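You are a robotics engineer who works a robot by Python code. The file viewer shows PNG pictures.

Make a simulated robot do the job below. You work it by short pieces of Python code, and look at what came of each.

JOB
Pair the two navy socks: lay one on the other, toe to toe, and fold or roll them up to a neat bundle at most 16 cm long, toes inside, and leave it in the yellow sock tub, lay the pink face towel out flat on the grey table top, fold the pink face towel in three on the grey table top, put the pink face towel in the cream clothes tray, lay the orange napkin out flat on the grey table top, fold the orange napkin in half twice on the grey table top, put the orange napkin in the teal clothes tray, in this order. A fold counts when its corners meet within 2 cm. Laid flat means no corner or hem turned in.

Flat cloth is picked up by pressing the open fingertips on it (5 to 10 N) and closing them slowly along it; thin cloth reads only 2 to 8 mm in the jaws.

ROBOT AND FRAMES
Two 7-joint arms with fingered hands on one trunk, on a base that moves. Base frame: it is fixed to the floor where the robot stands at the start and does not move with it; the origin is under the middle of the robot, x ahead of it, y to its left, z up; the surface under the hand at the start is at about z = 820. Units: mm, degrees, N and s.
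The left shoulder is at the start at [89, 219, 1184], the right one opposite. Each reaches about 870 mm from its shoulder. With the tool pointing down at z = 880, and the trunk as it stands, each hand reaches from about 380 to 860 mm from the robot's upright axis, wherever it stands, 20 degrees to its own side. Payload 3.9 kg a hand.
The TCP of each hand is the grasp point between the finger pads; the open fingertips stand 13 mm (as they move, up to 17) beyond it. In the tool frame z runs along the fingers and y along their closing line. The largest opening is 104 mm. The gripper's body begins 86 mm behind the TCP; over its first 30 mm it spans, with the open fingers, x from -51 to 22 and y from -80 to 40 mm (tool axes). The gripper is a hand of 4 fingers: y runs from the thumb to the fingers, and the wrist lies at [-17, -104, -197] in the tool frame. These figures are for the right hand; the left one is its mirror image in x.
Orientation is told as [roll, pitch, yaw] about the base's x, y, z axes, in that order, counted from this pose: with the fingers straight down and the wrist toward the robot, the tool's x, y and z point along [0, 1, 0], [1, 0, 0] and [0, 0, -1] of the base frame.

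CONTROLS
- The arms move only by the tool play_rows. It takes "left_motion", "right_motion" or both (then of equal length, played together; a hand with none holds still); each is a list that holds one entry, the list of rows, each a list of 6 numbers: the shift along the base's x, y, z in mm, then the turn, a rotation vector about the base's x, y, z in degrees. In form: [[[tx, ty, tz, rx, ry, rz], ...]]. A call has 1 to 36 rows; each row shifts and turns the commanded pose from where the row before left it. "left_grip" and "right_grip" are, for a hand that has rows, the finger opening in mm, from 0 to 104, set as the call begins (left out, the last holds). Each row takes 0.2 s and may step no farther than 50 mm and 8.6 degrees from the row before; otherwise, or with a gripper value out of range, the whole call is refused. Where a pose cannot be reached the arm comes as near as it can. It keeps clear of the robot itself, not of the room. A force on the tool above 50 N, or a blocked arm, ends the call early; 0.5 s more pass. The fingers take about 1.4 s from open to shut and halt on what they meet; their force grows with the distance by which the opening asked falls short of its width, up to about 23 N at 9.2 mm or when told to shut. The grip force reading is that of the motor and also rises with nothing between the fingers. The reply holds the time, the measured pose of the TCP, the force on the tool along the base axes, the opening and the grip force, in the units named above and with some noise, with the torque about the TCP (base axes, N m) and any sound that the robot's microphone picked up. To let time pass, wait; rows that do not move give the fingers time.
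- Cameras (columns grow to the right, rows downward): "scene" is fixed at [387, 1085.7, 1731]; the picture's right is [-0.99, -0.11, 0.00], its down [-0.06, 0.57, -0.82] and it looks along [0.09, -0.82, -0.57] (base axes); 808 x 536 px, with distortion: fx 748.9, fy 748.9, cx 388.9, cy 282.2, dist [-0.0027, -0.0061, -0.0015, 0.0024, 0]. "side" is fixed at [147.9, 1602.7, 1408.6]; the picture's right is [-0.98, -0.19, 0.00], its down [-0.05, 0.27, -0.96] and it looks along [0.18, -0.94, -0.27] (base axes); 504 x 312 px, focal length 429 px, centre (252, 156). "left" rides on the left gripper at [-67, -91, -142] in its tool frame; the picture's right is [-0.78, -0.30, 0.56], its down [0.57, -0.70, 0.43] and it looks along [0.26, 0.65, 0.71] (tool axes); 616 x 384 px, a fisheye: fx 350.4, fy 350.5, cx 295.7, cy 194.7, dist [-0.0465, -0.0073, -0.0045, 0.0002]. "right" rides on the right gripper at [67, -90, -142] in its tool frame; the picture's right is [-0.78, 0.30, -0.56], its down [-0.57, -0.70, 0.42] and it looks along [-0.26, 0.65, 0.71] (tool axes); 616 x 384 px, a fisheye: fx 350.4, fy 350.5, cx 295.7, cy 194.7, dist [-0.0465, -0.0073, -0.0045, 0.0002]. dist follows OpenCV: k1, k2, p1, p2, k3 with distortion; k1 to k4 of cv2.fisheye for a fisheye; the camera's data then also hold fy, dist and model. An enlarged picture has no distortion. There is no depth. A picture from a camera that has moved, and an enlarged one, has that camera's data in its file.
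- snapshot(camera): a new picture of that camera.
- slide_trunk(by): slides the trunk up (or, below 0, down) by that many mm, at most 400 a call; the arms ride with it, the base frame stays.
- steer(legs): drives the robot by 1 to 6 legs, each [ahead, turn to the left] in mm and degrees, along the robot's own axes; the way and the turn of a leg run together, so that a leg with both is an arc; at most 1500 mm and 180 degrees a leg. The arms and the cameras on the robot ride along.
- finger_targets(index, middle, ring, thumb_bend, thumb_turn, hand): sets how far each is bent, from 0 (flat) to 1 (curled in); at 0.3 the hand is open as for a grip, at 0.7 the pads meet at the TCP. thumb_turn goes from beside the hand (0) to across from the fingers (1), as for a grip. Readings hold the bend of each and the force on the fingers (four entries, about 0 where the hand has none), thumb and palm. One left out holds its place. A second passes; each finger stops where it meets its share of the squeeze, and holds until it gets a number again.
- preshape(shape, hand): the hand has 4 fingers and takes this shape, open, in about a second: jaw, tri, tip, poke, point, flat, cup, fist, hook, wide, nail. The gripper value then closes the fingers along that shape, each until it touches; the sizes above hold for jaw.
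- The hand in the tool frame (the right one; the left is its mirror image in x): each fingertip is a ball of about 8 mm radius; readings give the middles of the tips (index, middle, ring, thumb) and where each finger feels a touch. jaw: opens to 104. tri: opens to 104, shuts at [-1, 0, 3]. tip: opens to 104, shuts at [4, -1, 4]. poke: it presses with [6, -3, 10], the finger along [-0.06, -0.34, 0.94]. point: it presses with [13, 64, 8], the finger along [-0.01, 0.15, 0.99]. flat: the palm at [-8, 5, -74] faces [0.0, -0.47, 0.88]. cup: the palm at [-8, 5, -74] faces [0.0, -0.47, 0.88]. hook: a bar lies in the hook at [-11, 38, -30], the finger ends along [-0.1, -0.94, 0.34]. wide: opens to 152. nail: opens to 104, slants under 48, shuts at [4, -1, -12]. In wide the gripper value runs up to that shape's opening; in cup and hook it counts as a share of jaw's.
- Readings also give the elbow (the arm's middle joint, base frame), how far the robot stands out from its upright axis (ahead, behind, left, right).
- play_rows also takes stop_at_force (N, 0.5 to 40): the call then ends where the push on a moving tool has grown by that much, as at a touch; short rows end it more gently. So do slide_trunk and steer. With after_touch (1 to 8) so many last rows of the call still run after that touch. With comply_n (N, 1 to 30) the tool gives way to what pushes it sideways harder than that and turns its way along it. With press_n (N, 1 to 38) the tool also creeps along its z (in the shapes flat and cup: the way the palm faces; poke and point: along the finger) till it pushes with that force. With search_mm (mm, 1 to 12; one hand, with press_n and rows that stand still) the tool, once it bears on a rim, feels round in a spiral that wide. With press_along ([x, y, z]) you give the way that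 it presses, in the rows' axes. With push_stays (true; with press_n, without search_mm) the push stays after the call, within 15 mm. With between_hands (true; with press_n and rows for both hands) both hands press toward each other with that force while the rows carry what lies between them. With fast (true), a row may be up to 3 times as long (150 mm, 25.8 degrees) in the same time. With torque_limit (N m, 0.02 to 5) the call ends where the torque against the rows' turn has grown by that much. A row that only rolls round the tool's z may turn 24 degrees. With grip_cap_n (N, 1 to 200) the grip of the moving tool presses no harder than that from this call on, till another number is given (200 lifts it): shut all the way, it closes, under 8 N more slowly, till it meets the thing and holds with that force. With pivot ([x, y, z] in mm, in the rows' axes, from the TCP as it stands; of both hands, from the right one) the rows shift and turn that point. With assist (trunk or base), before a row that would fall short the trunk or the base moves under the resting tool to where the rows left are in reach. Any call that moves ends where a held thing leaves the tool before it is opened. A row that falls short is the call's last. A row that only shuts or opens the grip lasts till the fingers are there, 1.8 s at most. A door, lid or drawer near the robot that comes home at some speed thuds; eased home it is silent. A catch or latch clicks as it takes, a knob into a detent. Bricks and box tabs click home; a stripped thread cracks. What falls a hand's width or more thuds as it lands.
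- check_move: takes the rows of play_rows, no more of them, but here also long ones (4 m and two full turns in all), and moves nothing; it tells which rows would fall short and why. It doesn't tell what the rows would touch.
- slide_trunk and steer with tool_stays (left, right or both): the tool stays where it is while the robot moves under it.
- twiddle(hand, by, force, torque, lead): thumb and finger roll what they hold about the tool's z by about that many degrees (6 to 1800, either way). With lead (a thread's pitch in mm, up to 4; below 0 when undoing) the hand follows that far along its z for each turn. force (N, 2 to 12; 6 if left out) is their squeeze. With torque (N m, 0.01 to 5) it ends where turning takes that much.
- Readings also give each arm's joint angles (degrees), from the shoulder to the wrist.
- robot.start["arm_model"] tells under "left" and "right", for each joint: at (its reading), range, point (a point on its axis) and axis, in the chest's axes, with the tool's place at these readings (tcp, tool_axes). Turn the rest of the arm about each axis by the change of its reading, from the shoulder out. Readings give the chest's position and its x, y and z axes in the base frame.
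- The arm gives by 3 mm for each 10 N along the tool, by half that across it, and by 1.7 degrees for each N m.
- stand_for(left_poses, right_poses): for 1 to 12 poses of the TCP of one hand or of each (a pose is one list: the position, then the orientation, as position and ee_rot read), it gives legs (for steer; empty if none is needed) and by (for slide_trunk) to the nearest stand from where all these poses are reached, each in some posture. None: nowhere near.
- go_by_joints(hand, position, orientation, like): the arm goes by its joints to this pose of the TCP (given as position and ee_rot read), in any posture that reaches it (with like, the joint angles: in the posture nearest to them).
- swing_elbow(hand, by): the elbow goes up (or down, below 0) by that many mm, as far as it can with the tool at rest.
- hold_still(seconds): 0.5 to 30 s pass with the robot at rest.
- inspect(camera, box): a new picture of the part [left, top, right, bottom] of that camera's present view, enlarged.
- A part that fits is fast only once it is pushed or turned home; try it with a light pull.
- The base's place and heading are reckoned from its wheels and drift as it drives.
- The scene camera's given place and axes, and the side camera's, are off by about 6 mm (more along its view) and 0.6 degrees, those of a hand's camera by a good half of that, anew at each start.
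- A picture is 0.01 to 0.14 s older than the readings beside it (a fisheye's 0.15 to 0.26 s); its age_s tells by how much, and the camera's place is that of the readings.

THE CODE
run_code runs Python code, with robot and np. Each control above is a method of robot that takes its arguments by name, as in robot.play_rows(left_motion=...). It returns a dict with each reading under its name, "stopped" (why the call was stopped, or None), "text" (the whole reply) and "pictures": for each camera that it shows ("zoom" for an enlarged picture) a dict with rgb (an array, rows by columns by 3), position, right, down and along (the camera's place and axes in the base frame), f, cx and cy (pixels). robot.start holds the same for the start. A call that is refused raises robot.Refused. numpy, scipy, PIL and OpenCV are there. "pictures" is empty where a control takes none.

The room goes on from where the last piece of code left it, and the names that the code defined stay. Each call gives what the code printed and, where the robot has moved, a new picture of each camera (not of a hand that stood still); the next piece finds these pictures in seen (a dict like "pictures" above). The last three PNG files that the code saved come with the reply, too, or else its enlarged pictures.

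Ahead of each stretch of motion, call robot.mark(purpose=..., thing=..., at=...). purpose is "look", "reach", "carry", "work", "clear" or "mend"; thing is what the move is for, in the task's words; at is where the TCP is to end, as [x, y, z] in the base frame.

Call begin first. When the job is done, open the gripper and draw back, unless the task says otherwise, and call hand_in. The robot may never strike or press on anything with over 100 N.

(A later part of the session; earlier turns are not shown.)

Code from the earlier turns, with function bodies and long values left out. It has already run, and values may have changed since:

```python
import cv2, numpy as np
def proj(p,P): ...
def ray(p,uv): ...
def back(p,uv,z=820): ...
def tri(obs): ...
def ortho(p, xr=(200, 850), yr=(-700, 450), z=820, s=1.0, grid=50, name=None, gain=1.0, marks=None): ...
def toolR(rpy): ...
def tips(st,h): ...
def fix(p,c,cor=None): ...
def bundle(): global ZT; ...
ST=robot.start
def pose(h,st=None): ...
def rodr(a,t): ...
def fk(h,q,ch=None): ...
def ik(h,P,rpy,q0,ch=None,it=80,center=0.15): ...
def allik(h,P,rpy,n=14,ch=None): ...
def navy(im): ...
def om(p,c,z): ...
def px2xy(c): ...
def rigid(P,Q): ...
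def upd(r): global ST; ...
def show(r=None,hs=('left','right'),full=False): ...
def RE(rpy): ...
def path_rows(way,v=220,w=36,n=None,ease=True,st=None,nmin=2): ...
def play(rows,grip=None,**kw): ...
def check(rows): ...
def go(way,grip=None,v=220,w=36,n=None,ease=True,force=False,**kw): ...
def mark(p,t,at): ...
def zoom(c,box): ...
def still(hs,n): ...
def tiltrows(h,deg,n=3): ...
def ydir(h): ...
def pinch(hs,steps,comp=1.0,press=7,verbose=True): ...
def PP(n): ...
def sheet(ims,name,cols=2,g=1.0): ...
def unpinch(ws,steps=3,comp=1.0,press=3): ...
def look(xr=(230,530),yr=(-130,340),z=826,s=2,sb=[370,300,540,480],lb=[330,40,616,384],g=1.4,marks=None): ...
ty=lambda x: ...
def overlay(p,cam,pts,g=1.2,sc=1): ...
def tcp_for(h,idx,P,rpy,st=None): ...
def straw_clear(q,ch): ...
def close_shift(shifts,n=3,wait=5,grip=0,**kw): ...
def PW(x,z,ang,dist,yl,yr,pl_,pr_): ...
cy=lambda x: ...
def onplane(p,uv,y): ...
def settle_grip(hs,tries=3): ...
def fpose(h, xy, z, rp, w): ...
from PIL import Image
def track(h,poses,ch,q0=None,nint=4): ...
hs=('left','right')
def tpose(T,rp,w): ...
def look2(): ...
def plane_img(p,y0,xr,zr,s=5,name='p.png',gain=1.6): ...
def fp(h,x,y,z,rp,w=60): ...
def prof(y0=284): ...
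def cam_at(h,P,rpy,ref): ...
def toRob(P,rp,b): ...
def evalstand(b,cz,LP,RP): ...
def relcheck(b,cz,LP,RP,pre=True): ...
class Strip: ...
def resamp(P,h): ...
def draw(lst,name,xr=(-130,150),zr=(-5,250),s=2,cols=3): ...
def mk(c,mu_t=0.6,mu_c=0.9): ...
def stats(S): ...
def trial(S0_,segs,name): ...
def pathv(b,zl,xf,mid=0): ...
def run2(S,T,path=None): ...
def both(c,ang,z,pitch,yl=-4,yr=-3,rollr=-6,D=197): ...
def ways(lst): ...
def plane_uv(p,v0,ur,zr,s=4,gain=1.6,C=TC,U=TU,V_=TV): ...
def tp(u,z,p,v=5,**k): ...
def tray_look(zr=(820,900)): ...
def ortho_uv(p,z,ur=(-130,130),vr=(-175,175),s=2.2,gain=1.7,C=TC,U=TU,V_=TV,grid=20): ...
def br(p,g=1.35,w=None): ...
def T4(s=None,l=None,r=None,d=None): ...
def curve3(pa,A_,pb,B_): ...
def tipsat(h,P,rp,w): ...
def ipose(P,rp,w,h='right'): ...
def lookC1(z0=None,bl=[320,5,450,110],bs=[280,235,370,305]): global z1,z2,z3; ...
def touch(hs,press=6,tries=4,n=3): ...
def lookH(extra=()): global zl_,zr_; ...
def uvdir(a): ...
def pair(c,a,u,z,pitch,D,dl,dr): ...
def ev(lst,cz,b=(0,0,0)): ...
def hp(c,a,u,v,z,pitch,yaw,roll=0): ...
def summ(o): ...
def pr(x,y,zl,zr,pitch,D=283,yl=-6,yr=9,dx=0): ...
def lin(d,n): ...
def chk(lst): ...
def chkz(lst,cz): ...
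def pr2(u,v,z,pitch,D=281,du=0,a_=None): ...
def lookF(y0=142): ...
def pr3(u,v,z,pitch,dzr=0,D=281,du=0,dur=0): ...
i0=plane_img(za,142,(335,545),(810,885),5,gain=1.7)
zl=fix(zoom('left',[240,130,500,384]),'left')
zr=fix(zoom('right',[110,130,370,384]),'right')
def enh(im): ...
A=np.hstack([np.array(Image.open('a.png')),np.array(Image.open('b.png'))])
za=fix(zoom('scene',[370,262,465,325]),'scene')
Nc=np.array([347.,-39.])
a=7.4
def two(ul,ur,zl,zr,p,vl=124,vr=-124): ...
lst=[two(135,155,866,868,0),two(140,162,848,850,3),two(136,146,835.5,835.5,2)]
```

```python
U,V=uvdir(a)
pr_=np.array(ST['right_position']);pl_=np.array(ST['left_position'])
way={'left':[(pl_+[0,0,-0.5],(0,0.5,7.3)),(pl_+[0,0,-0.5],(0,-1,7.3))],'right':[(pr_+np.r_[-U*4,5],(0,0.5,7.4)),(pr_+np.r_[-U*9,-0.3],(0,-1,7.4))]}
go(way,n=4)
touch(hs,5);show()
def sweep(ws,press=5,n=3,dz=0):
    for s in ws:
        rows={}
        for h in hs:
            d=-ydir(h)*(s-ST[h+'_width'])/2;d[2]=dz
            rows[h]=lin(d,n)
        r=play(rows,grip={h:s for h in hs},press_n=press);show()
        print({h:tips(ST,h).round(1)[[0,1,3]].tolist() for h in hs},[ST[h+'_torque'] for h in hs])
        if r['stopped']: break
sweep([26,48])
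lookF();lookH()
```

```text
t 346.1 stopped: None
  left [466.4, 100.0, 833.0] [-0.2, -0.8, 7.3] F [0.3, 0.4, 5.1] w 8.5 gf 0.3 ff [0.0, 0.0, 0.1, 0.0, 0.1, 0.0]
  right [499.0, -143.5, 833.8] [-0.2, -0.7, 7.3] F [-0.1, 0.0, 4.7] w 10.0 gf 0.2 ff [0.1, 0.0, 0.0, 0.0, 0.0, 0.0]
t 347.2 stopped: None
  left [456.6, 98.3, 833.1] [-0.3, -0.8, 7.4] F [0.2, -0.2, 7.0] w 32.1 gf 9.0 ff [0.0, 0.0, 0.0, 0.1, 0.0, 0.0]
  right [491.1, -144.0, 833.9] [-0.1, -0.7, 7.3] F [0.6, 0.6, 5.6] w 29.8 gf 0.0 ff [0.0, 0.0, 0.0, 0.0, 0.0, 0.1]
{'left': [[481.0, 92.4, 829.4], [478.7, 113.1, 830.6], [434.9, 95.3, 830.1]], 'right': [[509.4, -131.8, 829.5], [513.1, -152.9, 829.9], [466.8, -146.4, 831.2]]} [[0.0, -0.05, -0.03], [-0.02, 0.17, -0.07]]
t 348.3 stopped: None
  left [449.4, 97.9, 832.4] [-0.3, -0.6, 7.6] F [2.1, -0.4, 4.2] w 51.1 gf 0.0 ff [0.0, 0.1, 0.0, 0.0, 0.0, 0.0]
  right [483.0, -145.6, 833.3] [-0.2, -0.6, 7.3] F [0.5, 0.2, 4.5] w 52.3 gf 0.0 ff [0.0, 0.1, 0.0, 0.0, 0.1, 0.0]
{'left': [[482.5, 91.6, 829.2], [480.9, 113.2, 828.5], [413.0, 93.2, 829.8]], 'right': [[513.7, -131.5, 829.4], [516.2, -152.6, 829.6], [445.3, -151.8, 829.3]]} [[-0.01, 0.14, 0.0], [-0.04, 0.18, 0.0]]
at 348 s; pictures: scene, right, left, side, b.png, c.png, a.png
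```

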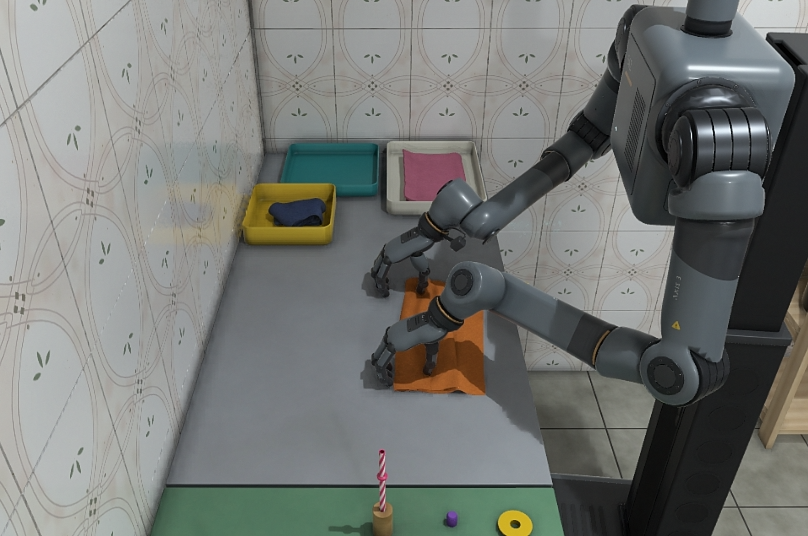

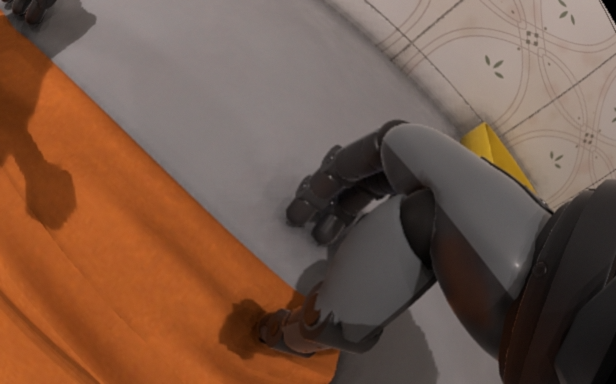

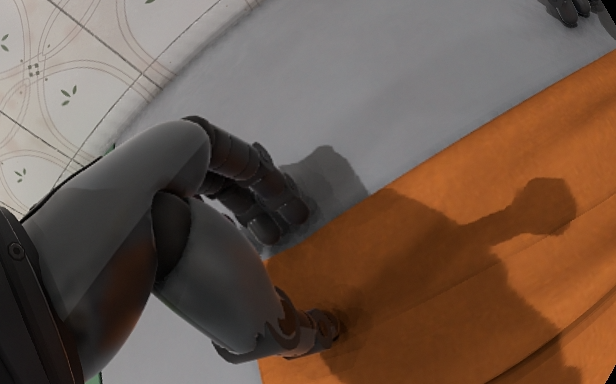

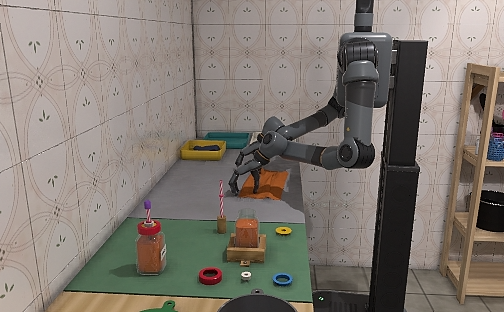

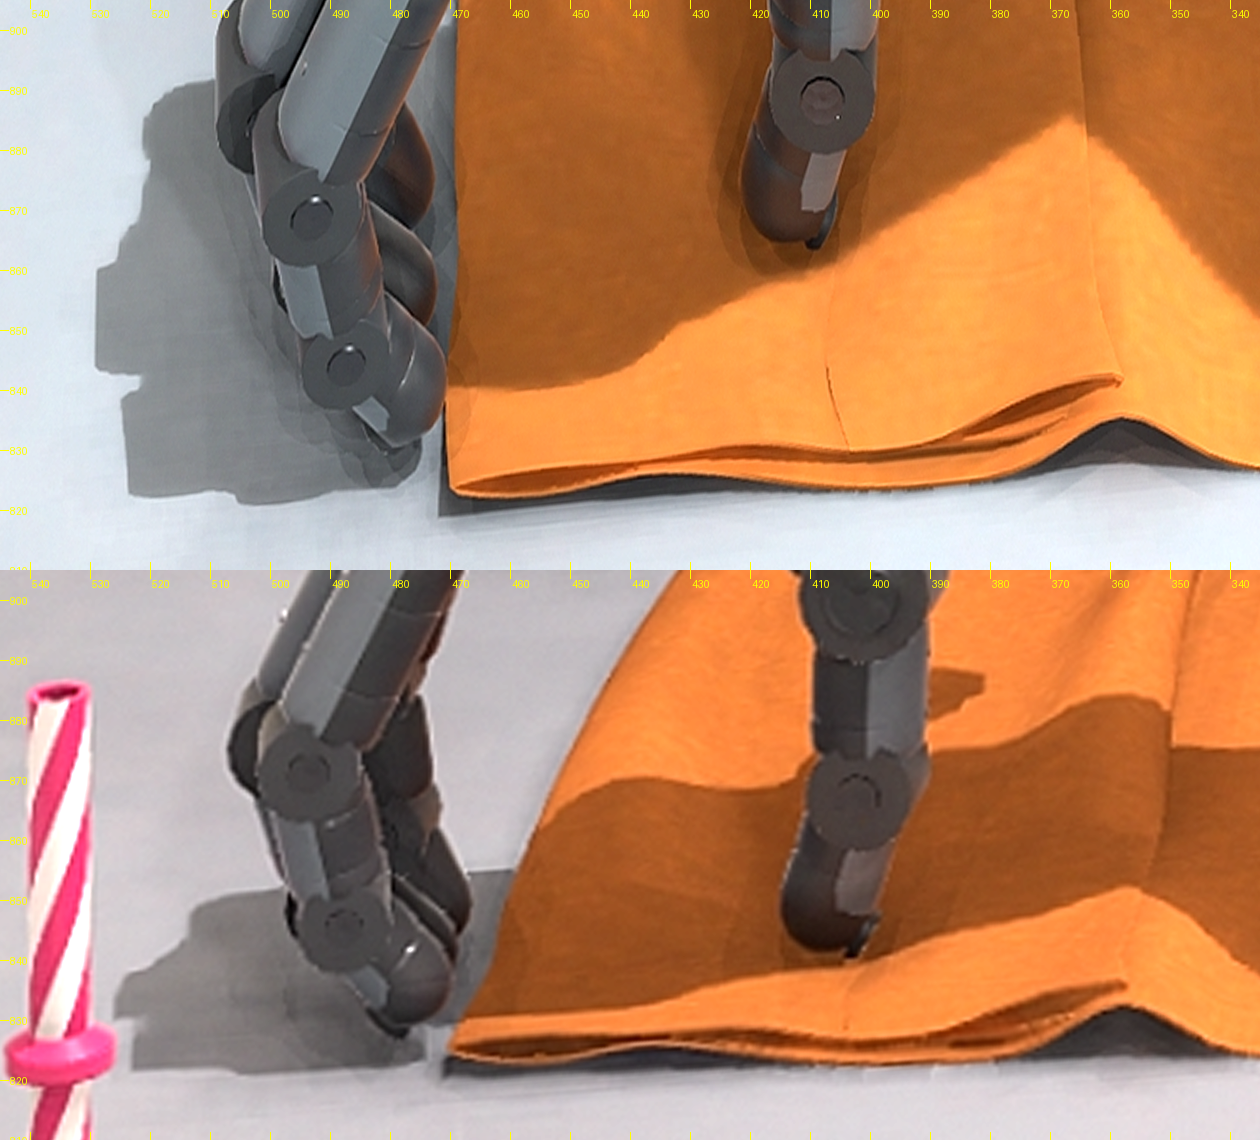

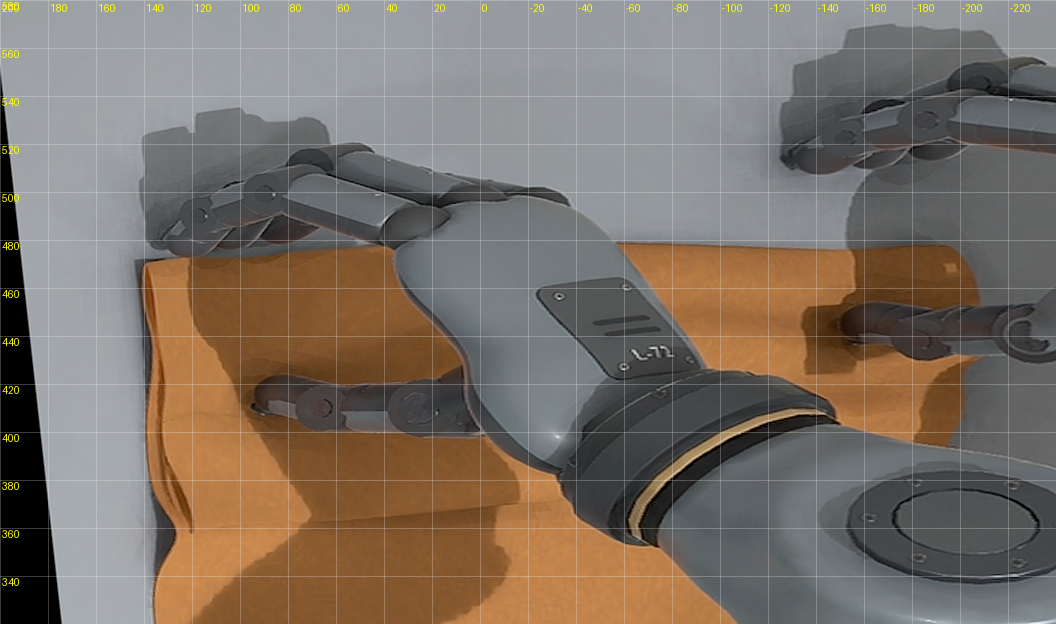

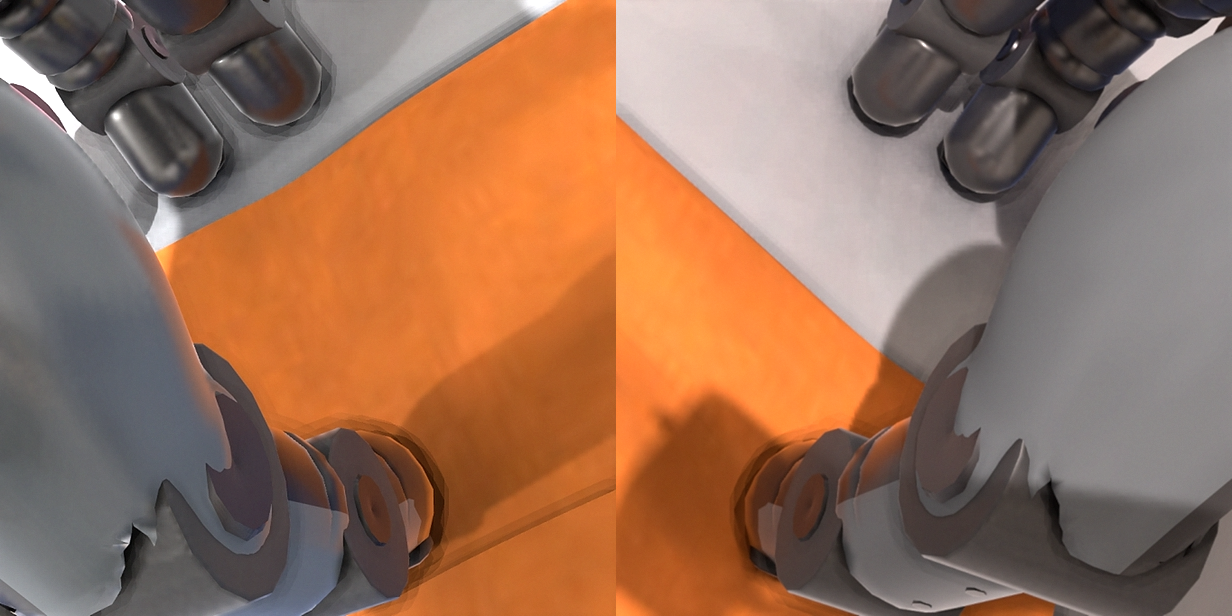

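```python
way={'left':[((447,99,843),(0,0,6)),((440,105,843),(0,0,3)),((439,106,835),(0,0,3))],'right':[((480,-147,846),(0,0,6)),((446,-161,845),(0,0,1)),((443,-162,835),(0,0,1))]}
mark('mend','orange napkin',[441,-28,835])
go({h:way[h][:1] for h in hs},n=2)
go({h:way[h][1:] for h in hs},grip={'left':38,'right':38},v=70)
touch(hs,6);show()
print({h:tips(ST,h).round(1).tolist() for h in hs},[ST[h+'_torque'] for h in hs])
lookH([('scene',[360,265,500,405])])
```

```text
t 351.6 stopped: None
  left [441.2, 105.7, 833.5] [0.1, -0.2, 2.5] F [0.0, 0.9, 6.5] w 38.3 gf 0.0 ff [0.1, 0.0, 0.1, 0.1, 0.0, 0.0]
  right [443.2, -161.1, 834.0] [0.1, 0.2, 0.7] F [0.0, -1.2, 6.5] w 38.9 gf 0.1 ff [0.1, 0.1, 0.1, 0.1, 0.0, 0.0]
{'left': [[468.0, 98.0, 829.3], [467.6, 118.2, 829.5], [466.5, 139.0, 831.9], [413.0, 104.4, 829.9]], 'right': [[469.4, -151.5, 830.4], [470.2, -171.4, 830.2], [471.3, -192.6, 832.3], [414.6, -161.2, 831.2]]} [[0.01, 0.03, 0.02], [-0.03, 0.05, 0.04]]
at 352 s; pictures: scene, right, left, side, a.png, b.png
```

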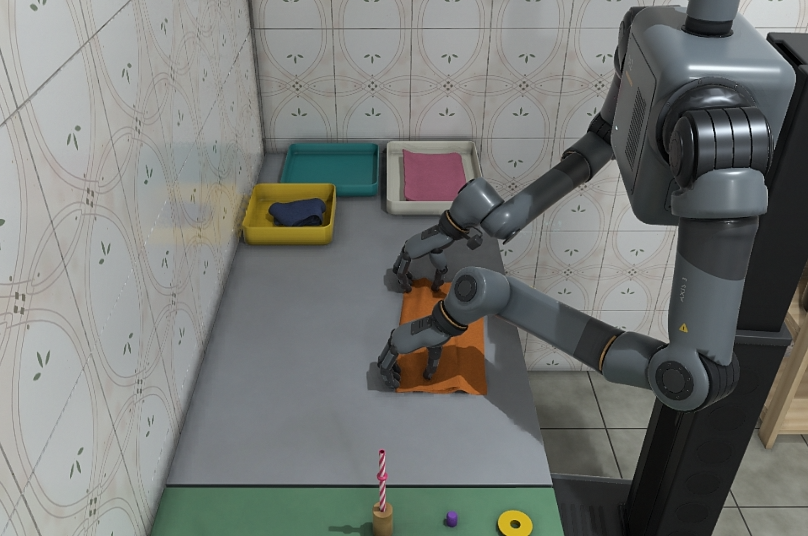

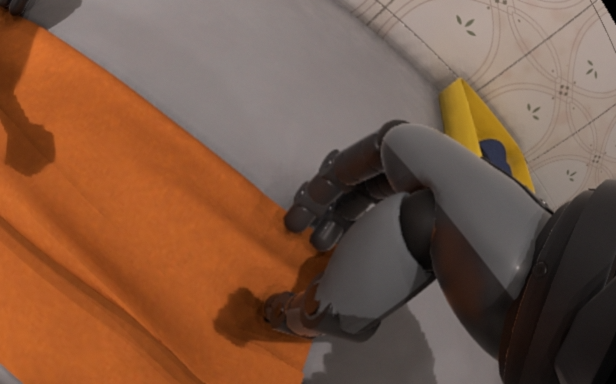

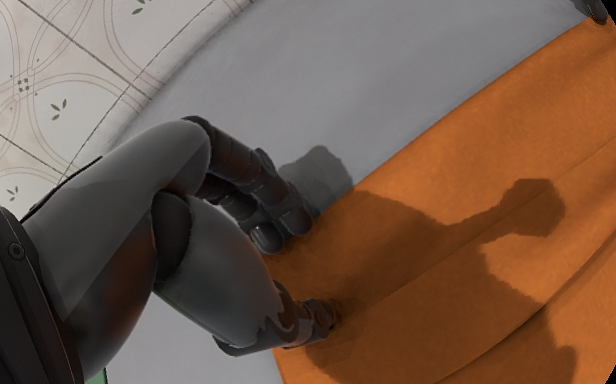

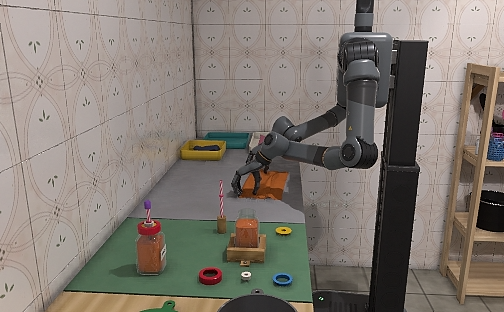

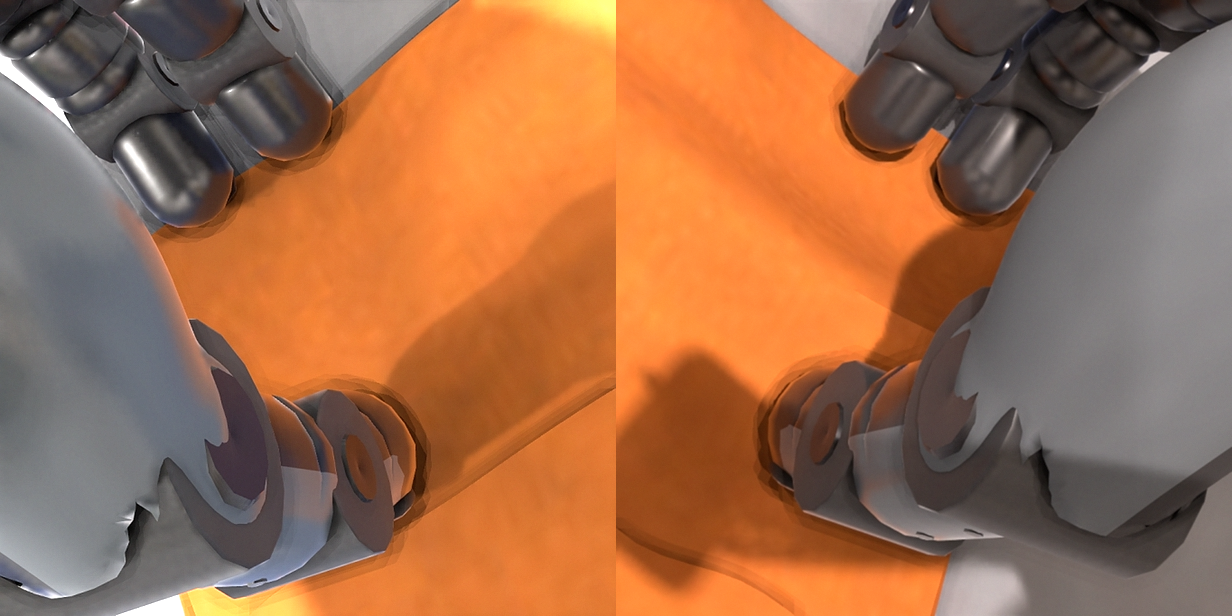

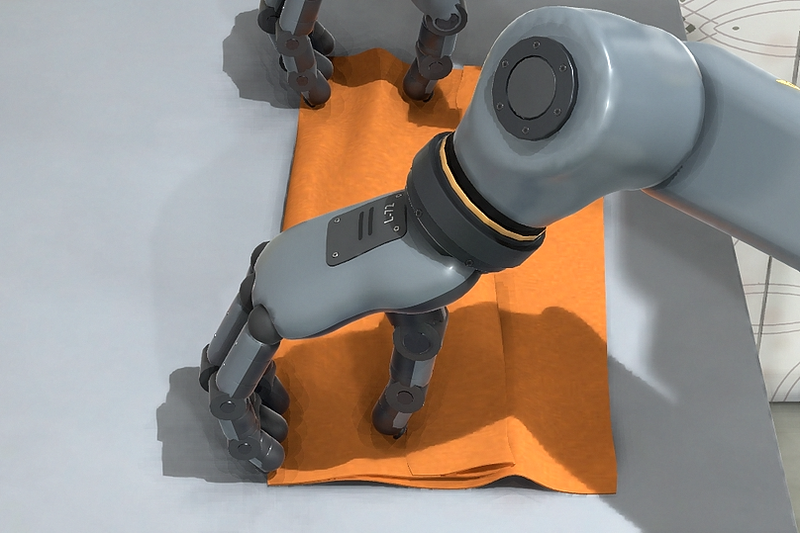

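```python
pinch(hs,[26,13,0],comp=0.0,press=7,verbose=False)
settle_grip(hs);show()
lookH([('scene',[380,350,470,410]),('side',[228,160,288,205])])
```

```text
t 355.4 stopped: None
  left [440.9, 105.9, 832.7] [0.0, -0.3, 2.6] F [0.9, -0.8, 6.3] w 2.9 gf 23.1 ff [0.0, 0.0, 0.0, 0.1, 0.0, 0.0]
  right [442.9, -158.6, 833.0] [0.3, 0.0, 0.8] F [0.4, 0.0, 8.8] w 4.3 gf 22.8 ff [0.0, 0.1, 0.0, 0.0, 0.0, 0.1]
at 355 s; pictures: scene, right, left, side, a.png, b.png
```

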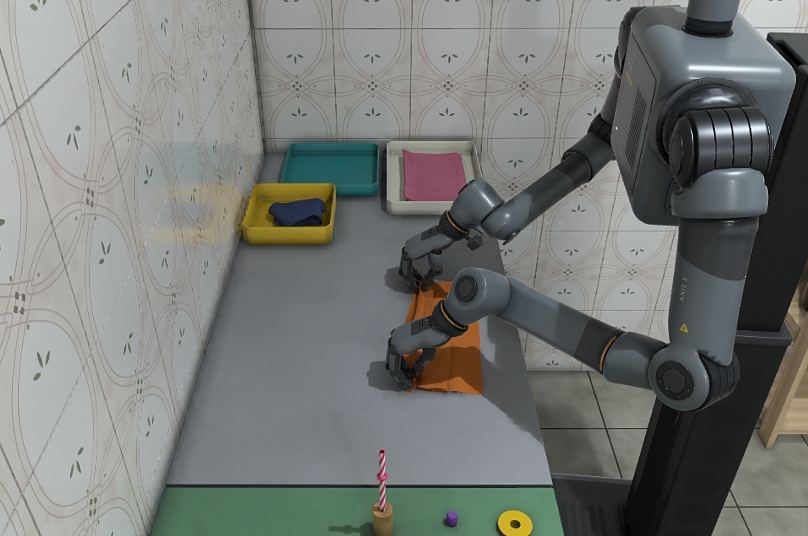

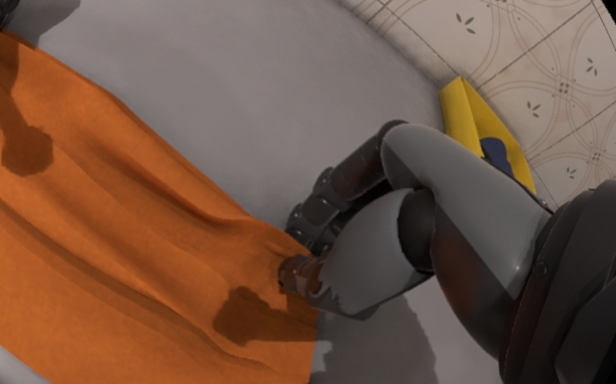

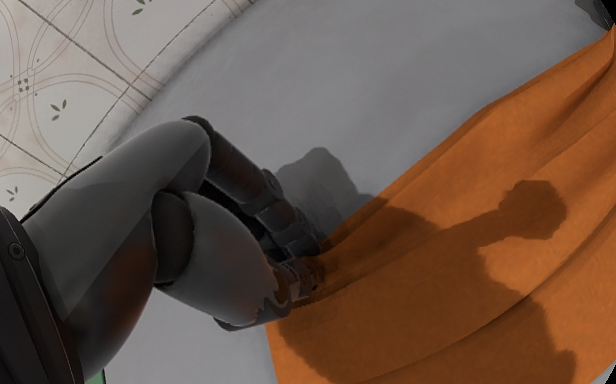

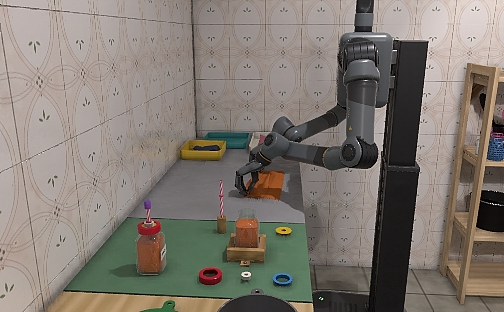

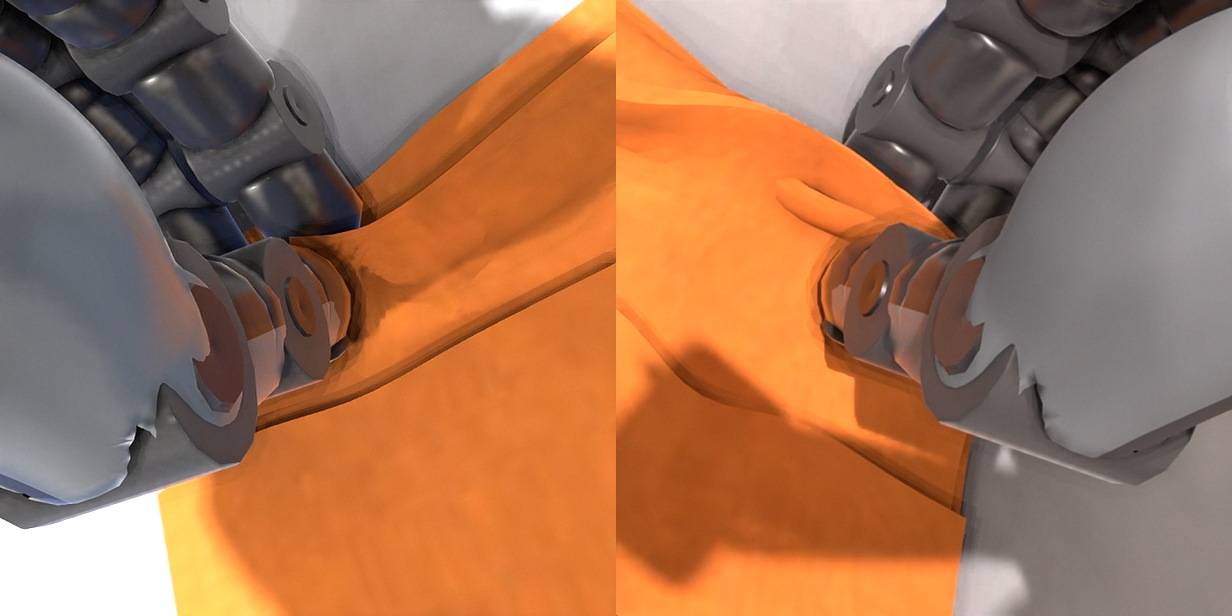

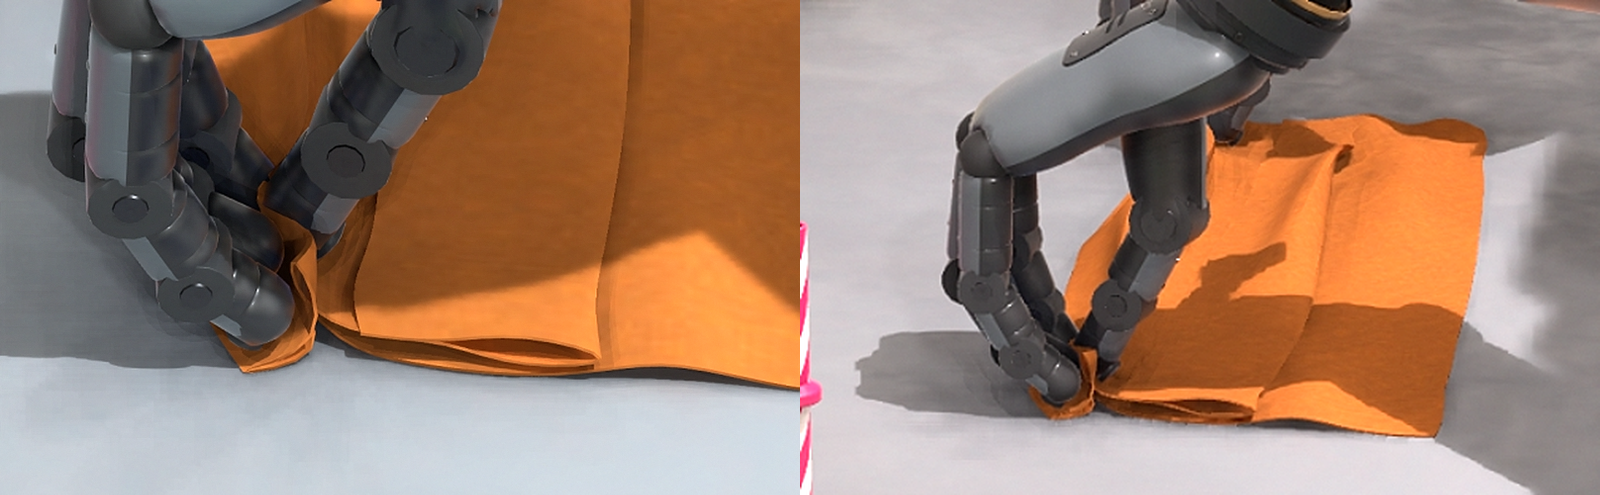

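```python
P0=(np.array(ST['left_position'][:2])+np.array(ST['right_position'][:2]))/2;print(P0)
def pr4(x,y,z,p,a_,D=266): return pair((x,y),a_,0,z,p,D,0,0)
lst=[pr4(436,-27,860,0,1),pr4(405,-32,925,-4,2),pr4(405,-40,975,-5,4)]
mark('mend','orange napkin',[405,-40,975])
go(ways(lst),v=150);show()
upd(robot.hold_still(seconds=0.5))
lookH([('scene',[385,290,505,410]),('side',[228,125,308,205])])
```

```text
[441.9 -26.3]
t 357.4 stopped: None
  left [396.8, 92.8, 971.1] [0.3, -4.2, 3.9] F [-0.3, -0.5, -0.1] w 3.3 gf 22.8 ff [0.0, 0.0, 0.0, 0.0, 0.0, 0.0]
  right [412.3, -175.3, 970.2] [-0.2, -4.6, 3.8] F [0.5, 0.5, -1.2] w 2.6 gf 23.7 ff [0.0, 0.0, 0.0, 0.1, 0.0, 0.0]
at 359 s; pictures: scene, right, left, side, a.png, b.png
```

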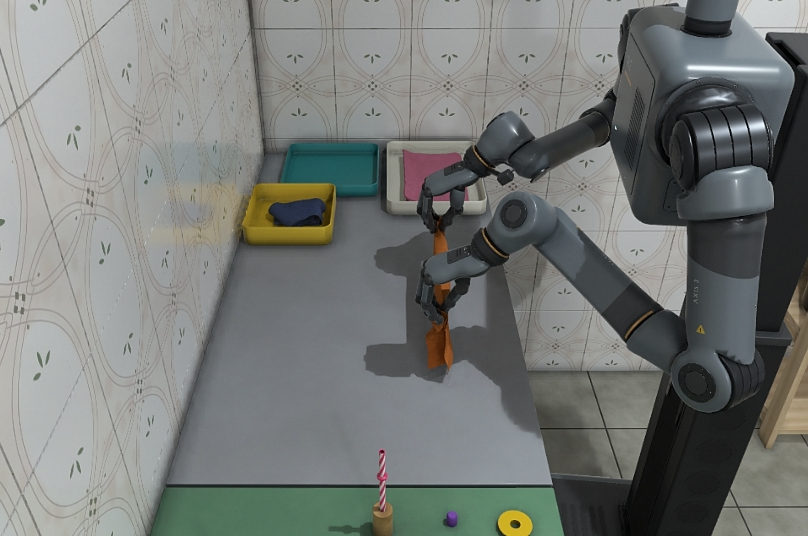

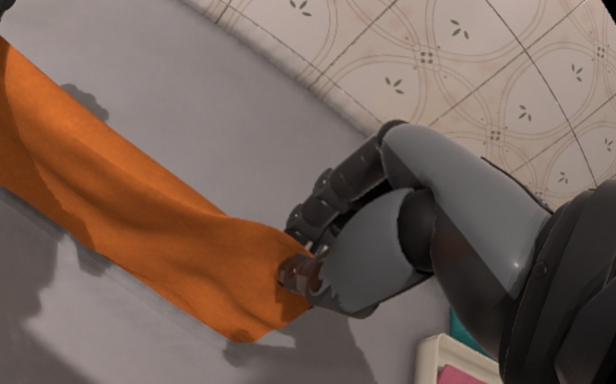

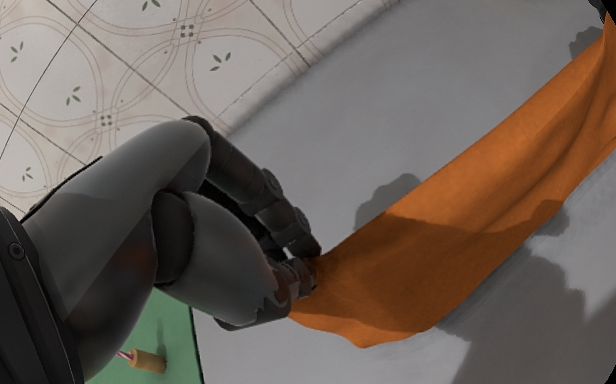

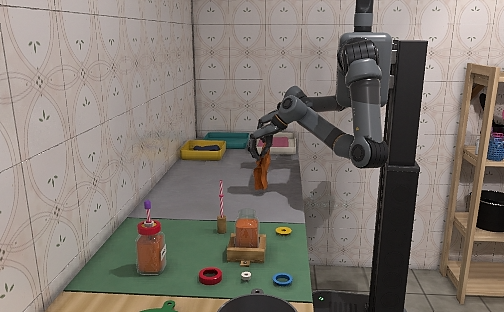

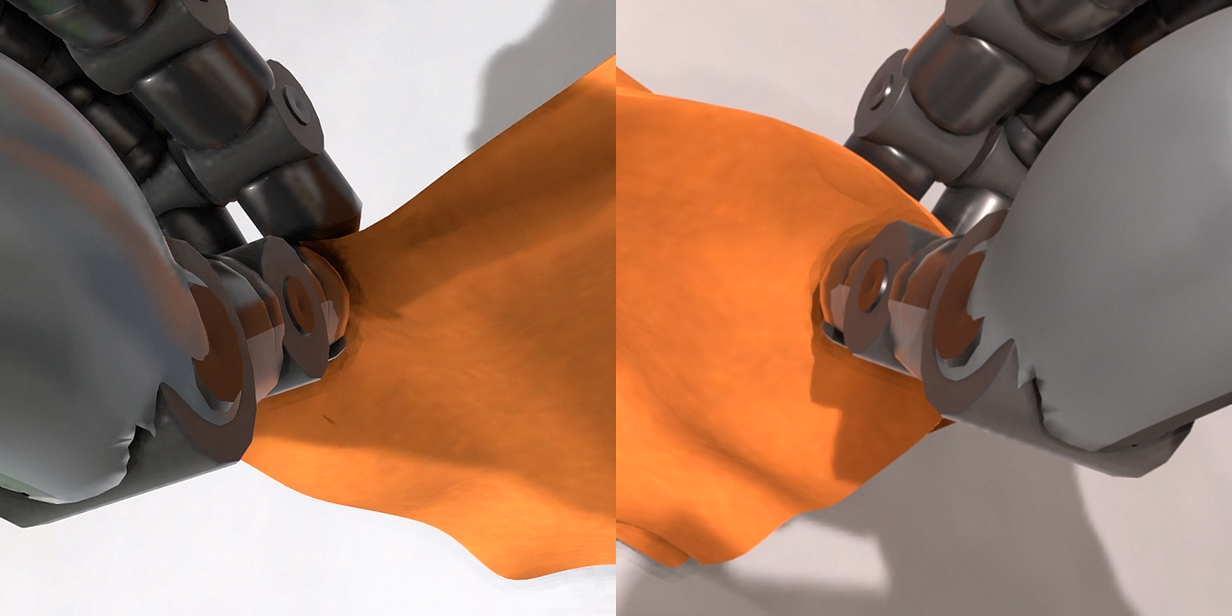

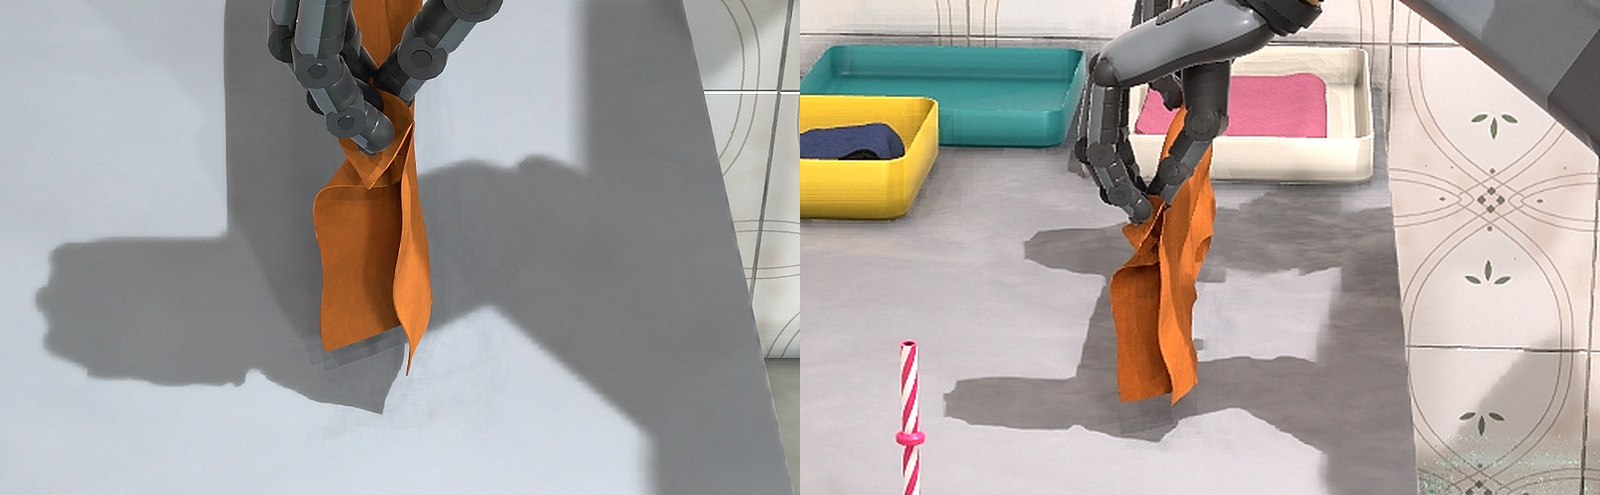

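```python
za=fix(zoom('scene',[405,290,475,385]),'scene'); zb=fix(zoom('side',[240,140,285,200]),'side')
Image.fromarray(np.hstack([plane_img(za,125,(350,450),(810,1000),5,gain=1.7),plane_img(zb,125,(350,450),(810,1000),5,gain=1.5)])).save('b.png')
za=zoom('scene',[405,205,475,275]);zr=zoom('right',[190,250,340,384])
A=br(za,1.7,700);B=br(zr,1.6,700);H=min(len(A),len(B));Image.fromarray(np.vstack([A,B])).save('a.png')
```

```text
at 360 s; pictures: b.png, a.png
```

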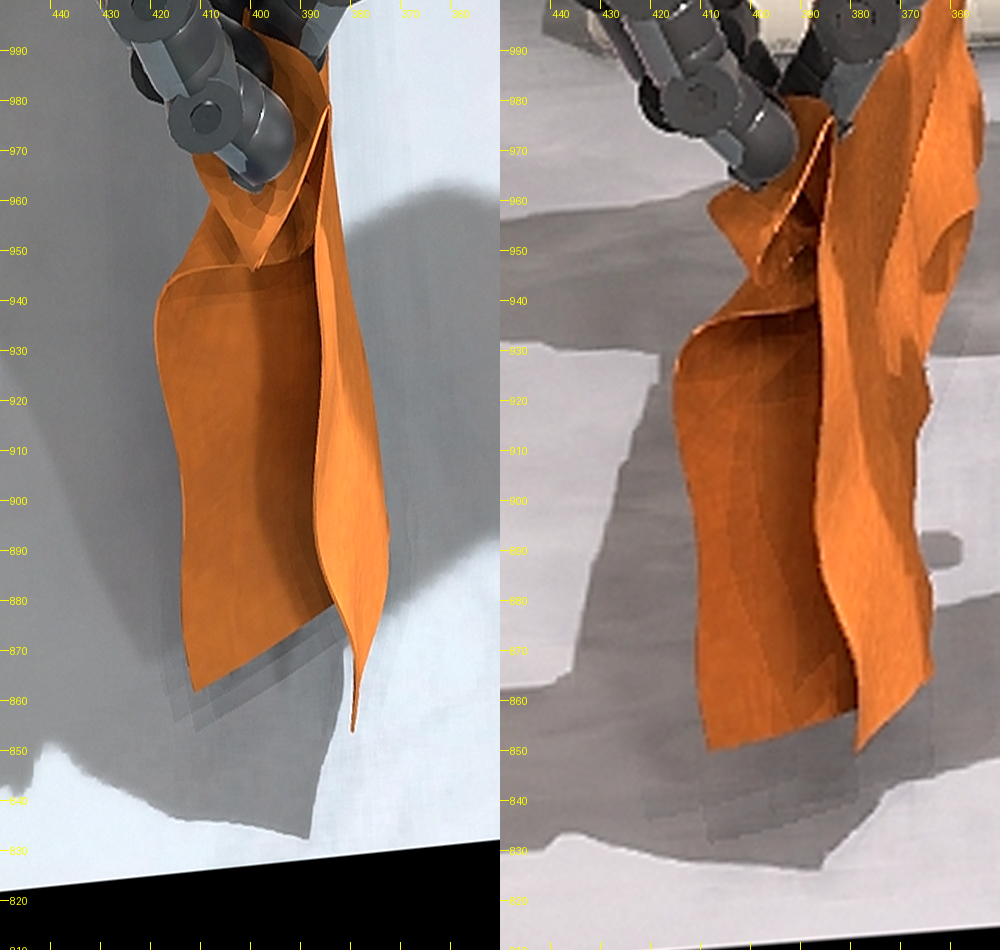

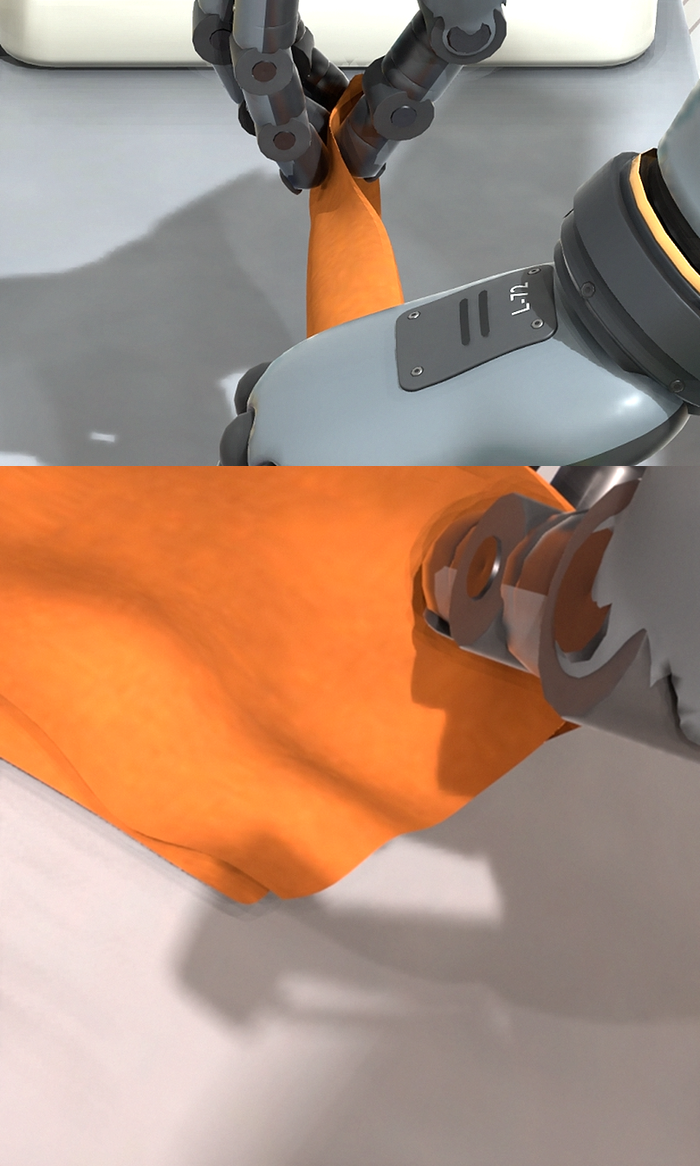

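```python
lst=[pr4(432,-44,950,-6,4),pr4(482,-49,900,-10,4.5),pr4(530,-51,866,-17,5),pr4(552,-51,853,-22,5)]
mark('carry','orange napkin',[552,-51,853])
go(ways(lst),v=100);show()
def lookG(y0=112,xr=(400,620)):
    za=fix(zoom('scene',[305,325,440,405]),'scene'); zb=fix(zoom('side',[192,155,268,202]),'side')
    Image.fromarray(np.vstack([plane_img(za,y0,xr,(810,895),5.5,gain=1.7),plane_img(zb,y0,xr,(810,895),5.5,gain=1.5)])).save('b.png')
    zs=fix(zoom('scene',[295,250,455,400]),'scene');ortho(zs,(390,650),(-270,170),822,2.4,20,'c.png',1.4)
lookG();lookH()
```

```text
t 362.9 stopped: None
  left [538.7, 82.0, 852.8] [-0.2, -22.0, 4.9] F [-0.2, 0.3, -0.3] w 3.3 gf 22.7 ff [0.0, 0.1, 0.0, 0.1, 0.1, 0.0]
  right [565.1, -183.2, 851.4] [0.0, -21.9, 5.2] F [0.1, 0.9, 0.5] w 2.6 gf 23.0 ff [0.0, 0.0, 0.0, 0.0, 0.0, 0.1]
at 363 s; pictures: scene, right, left, side, b.png, c.png, a.png
```

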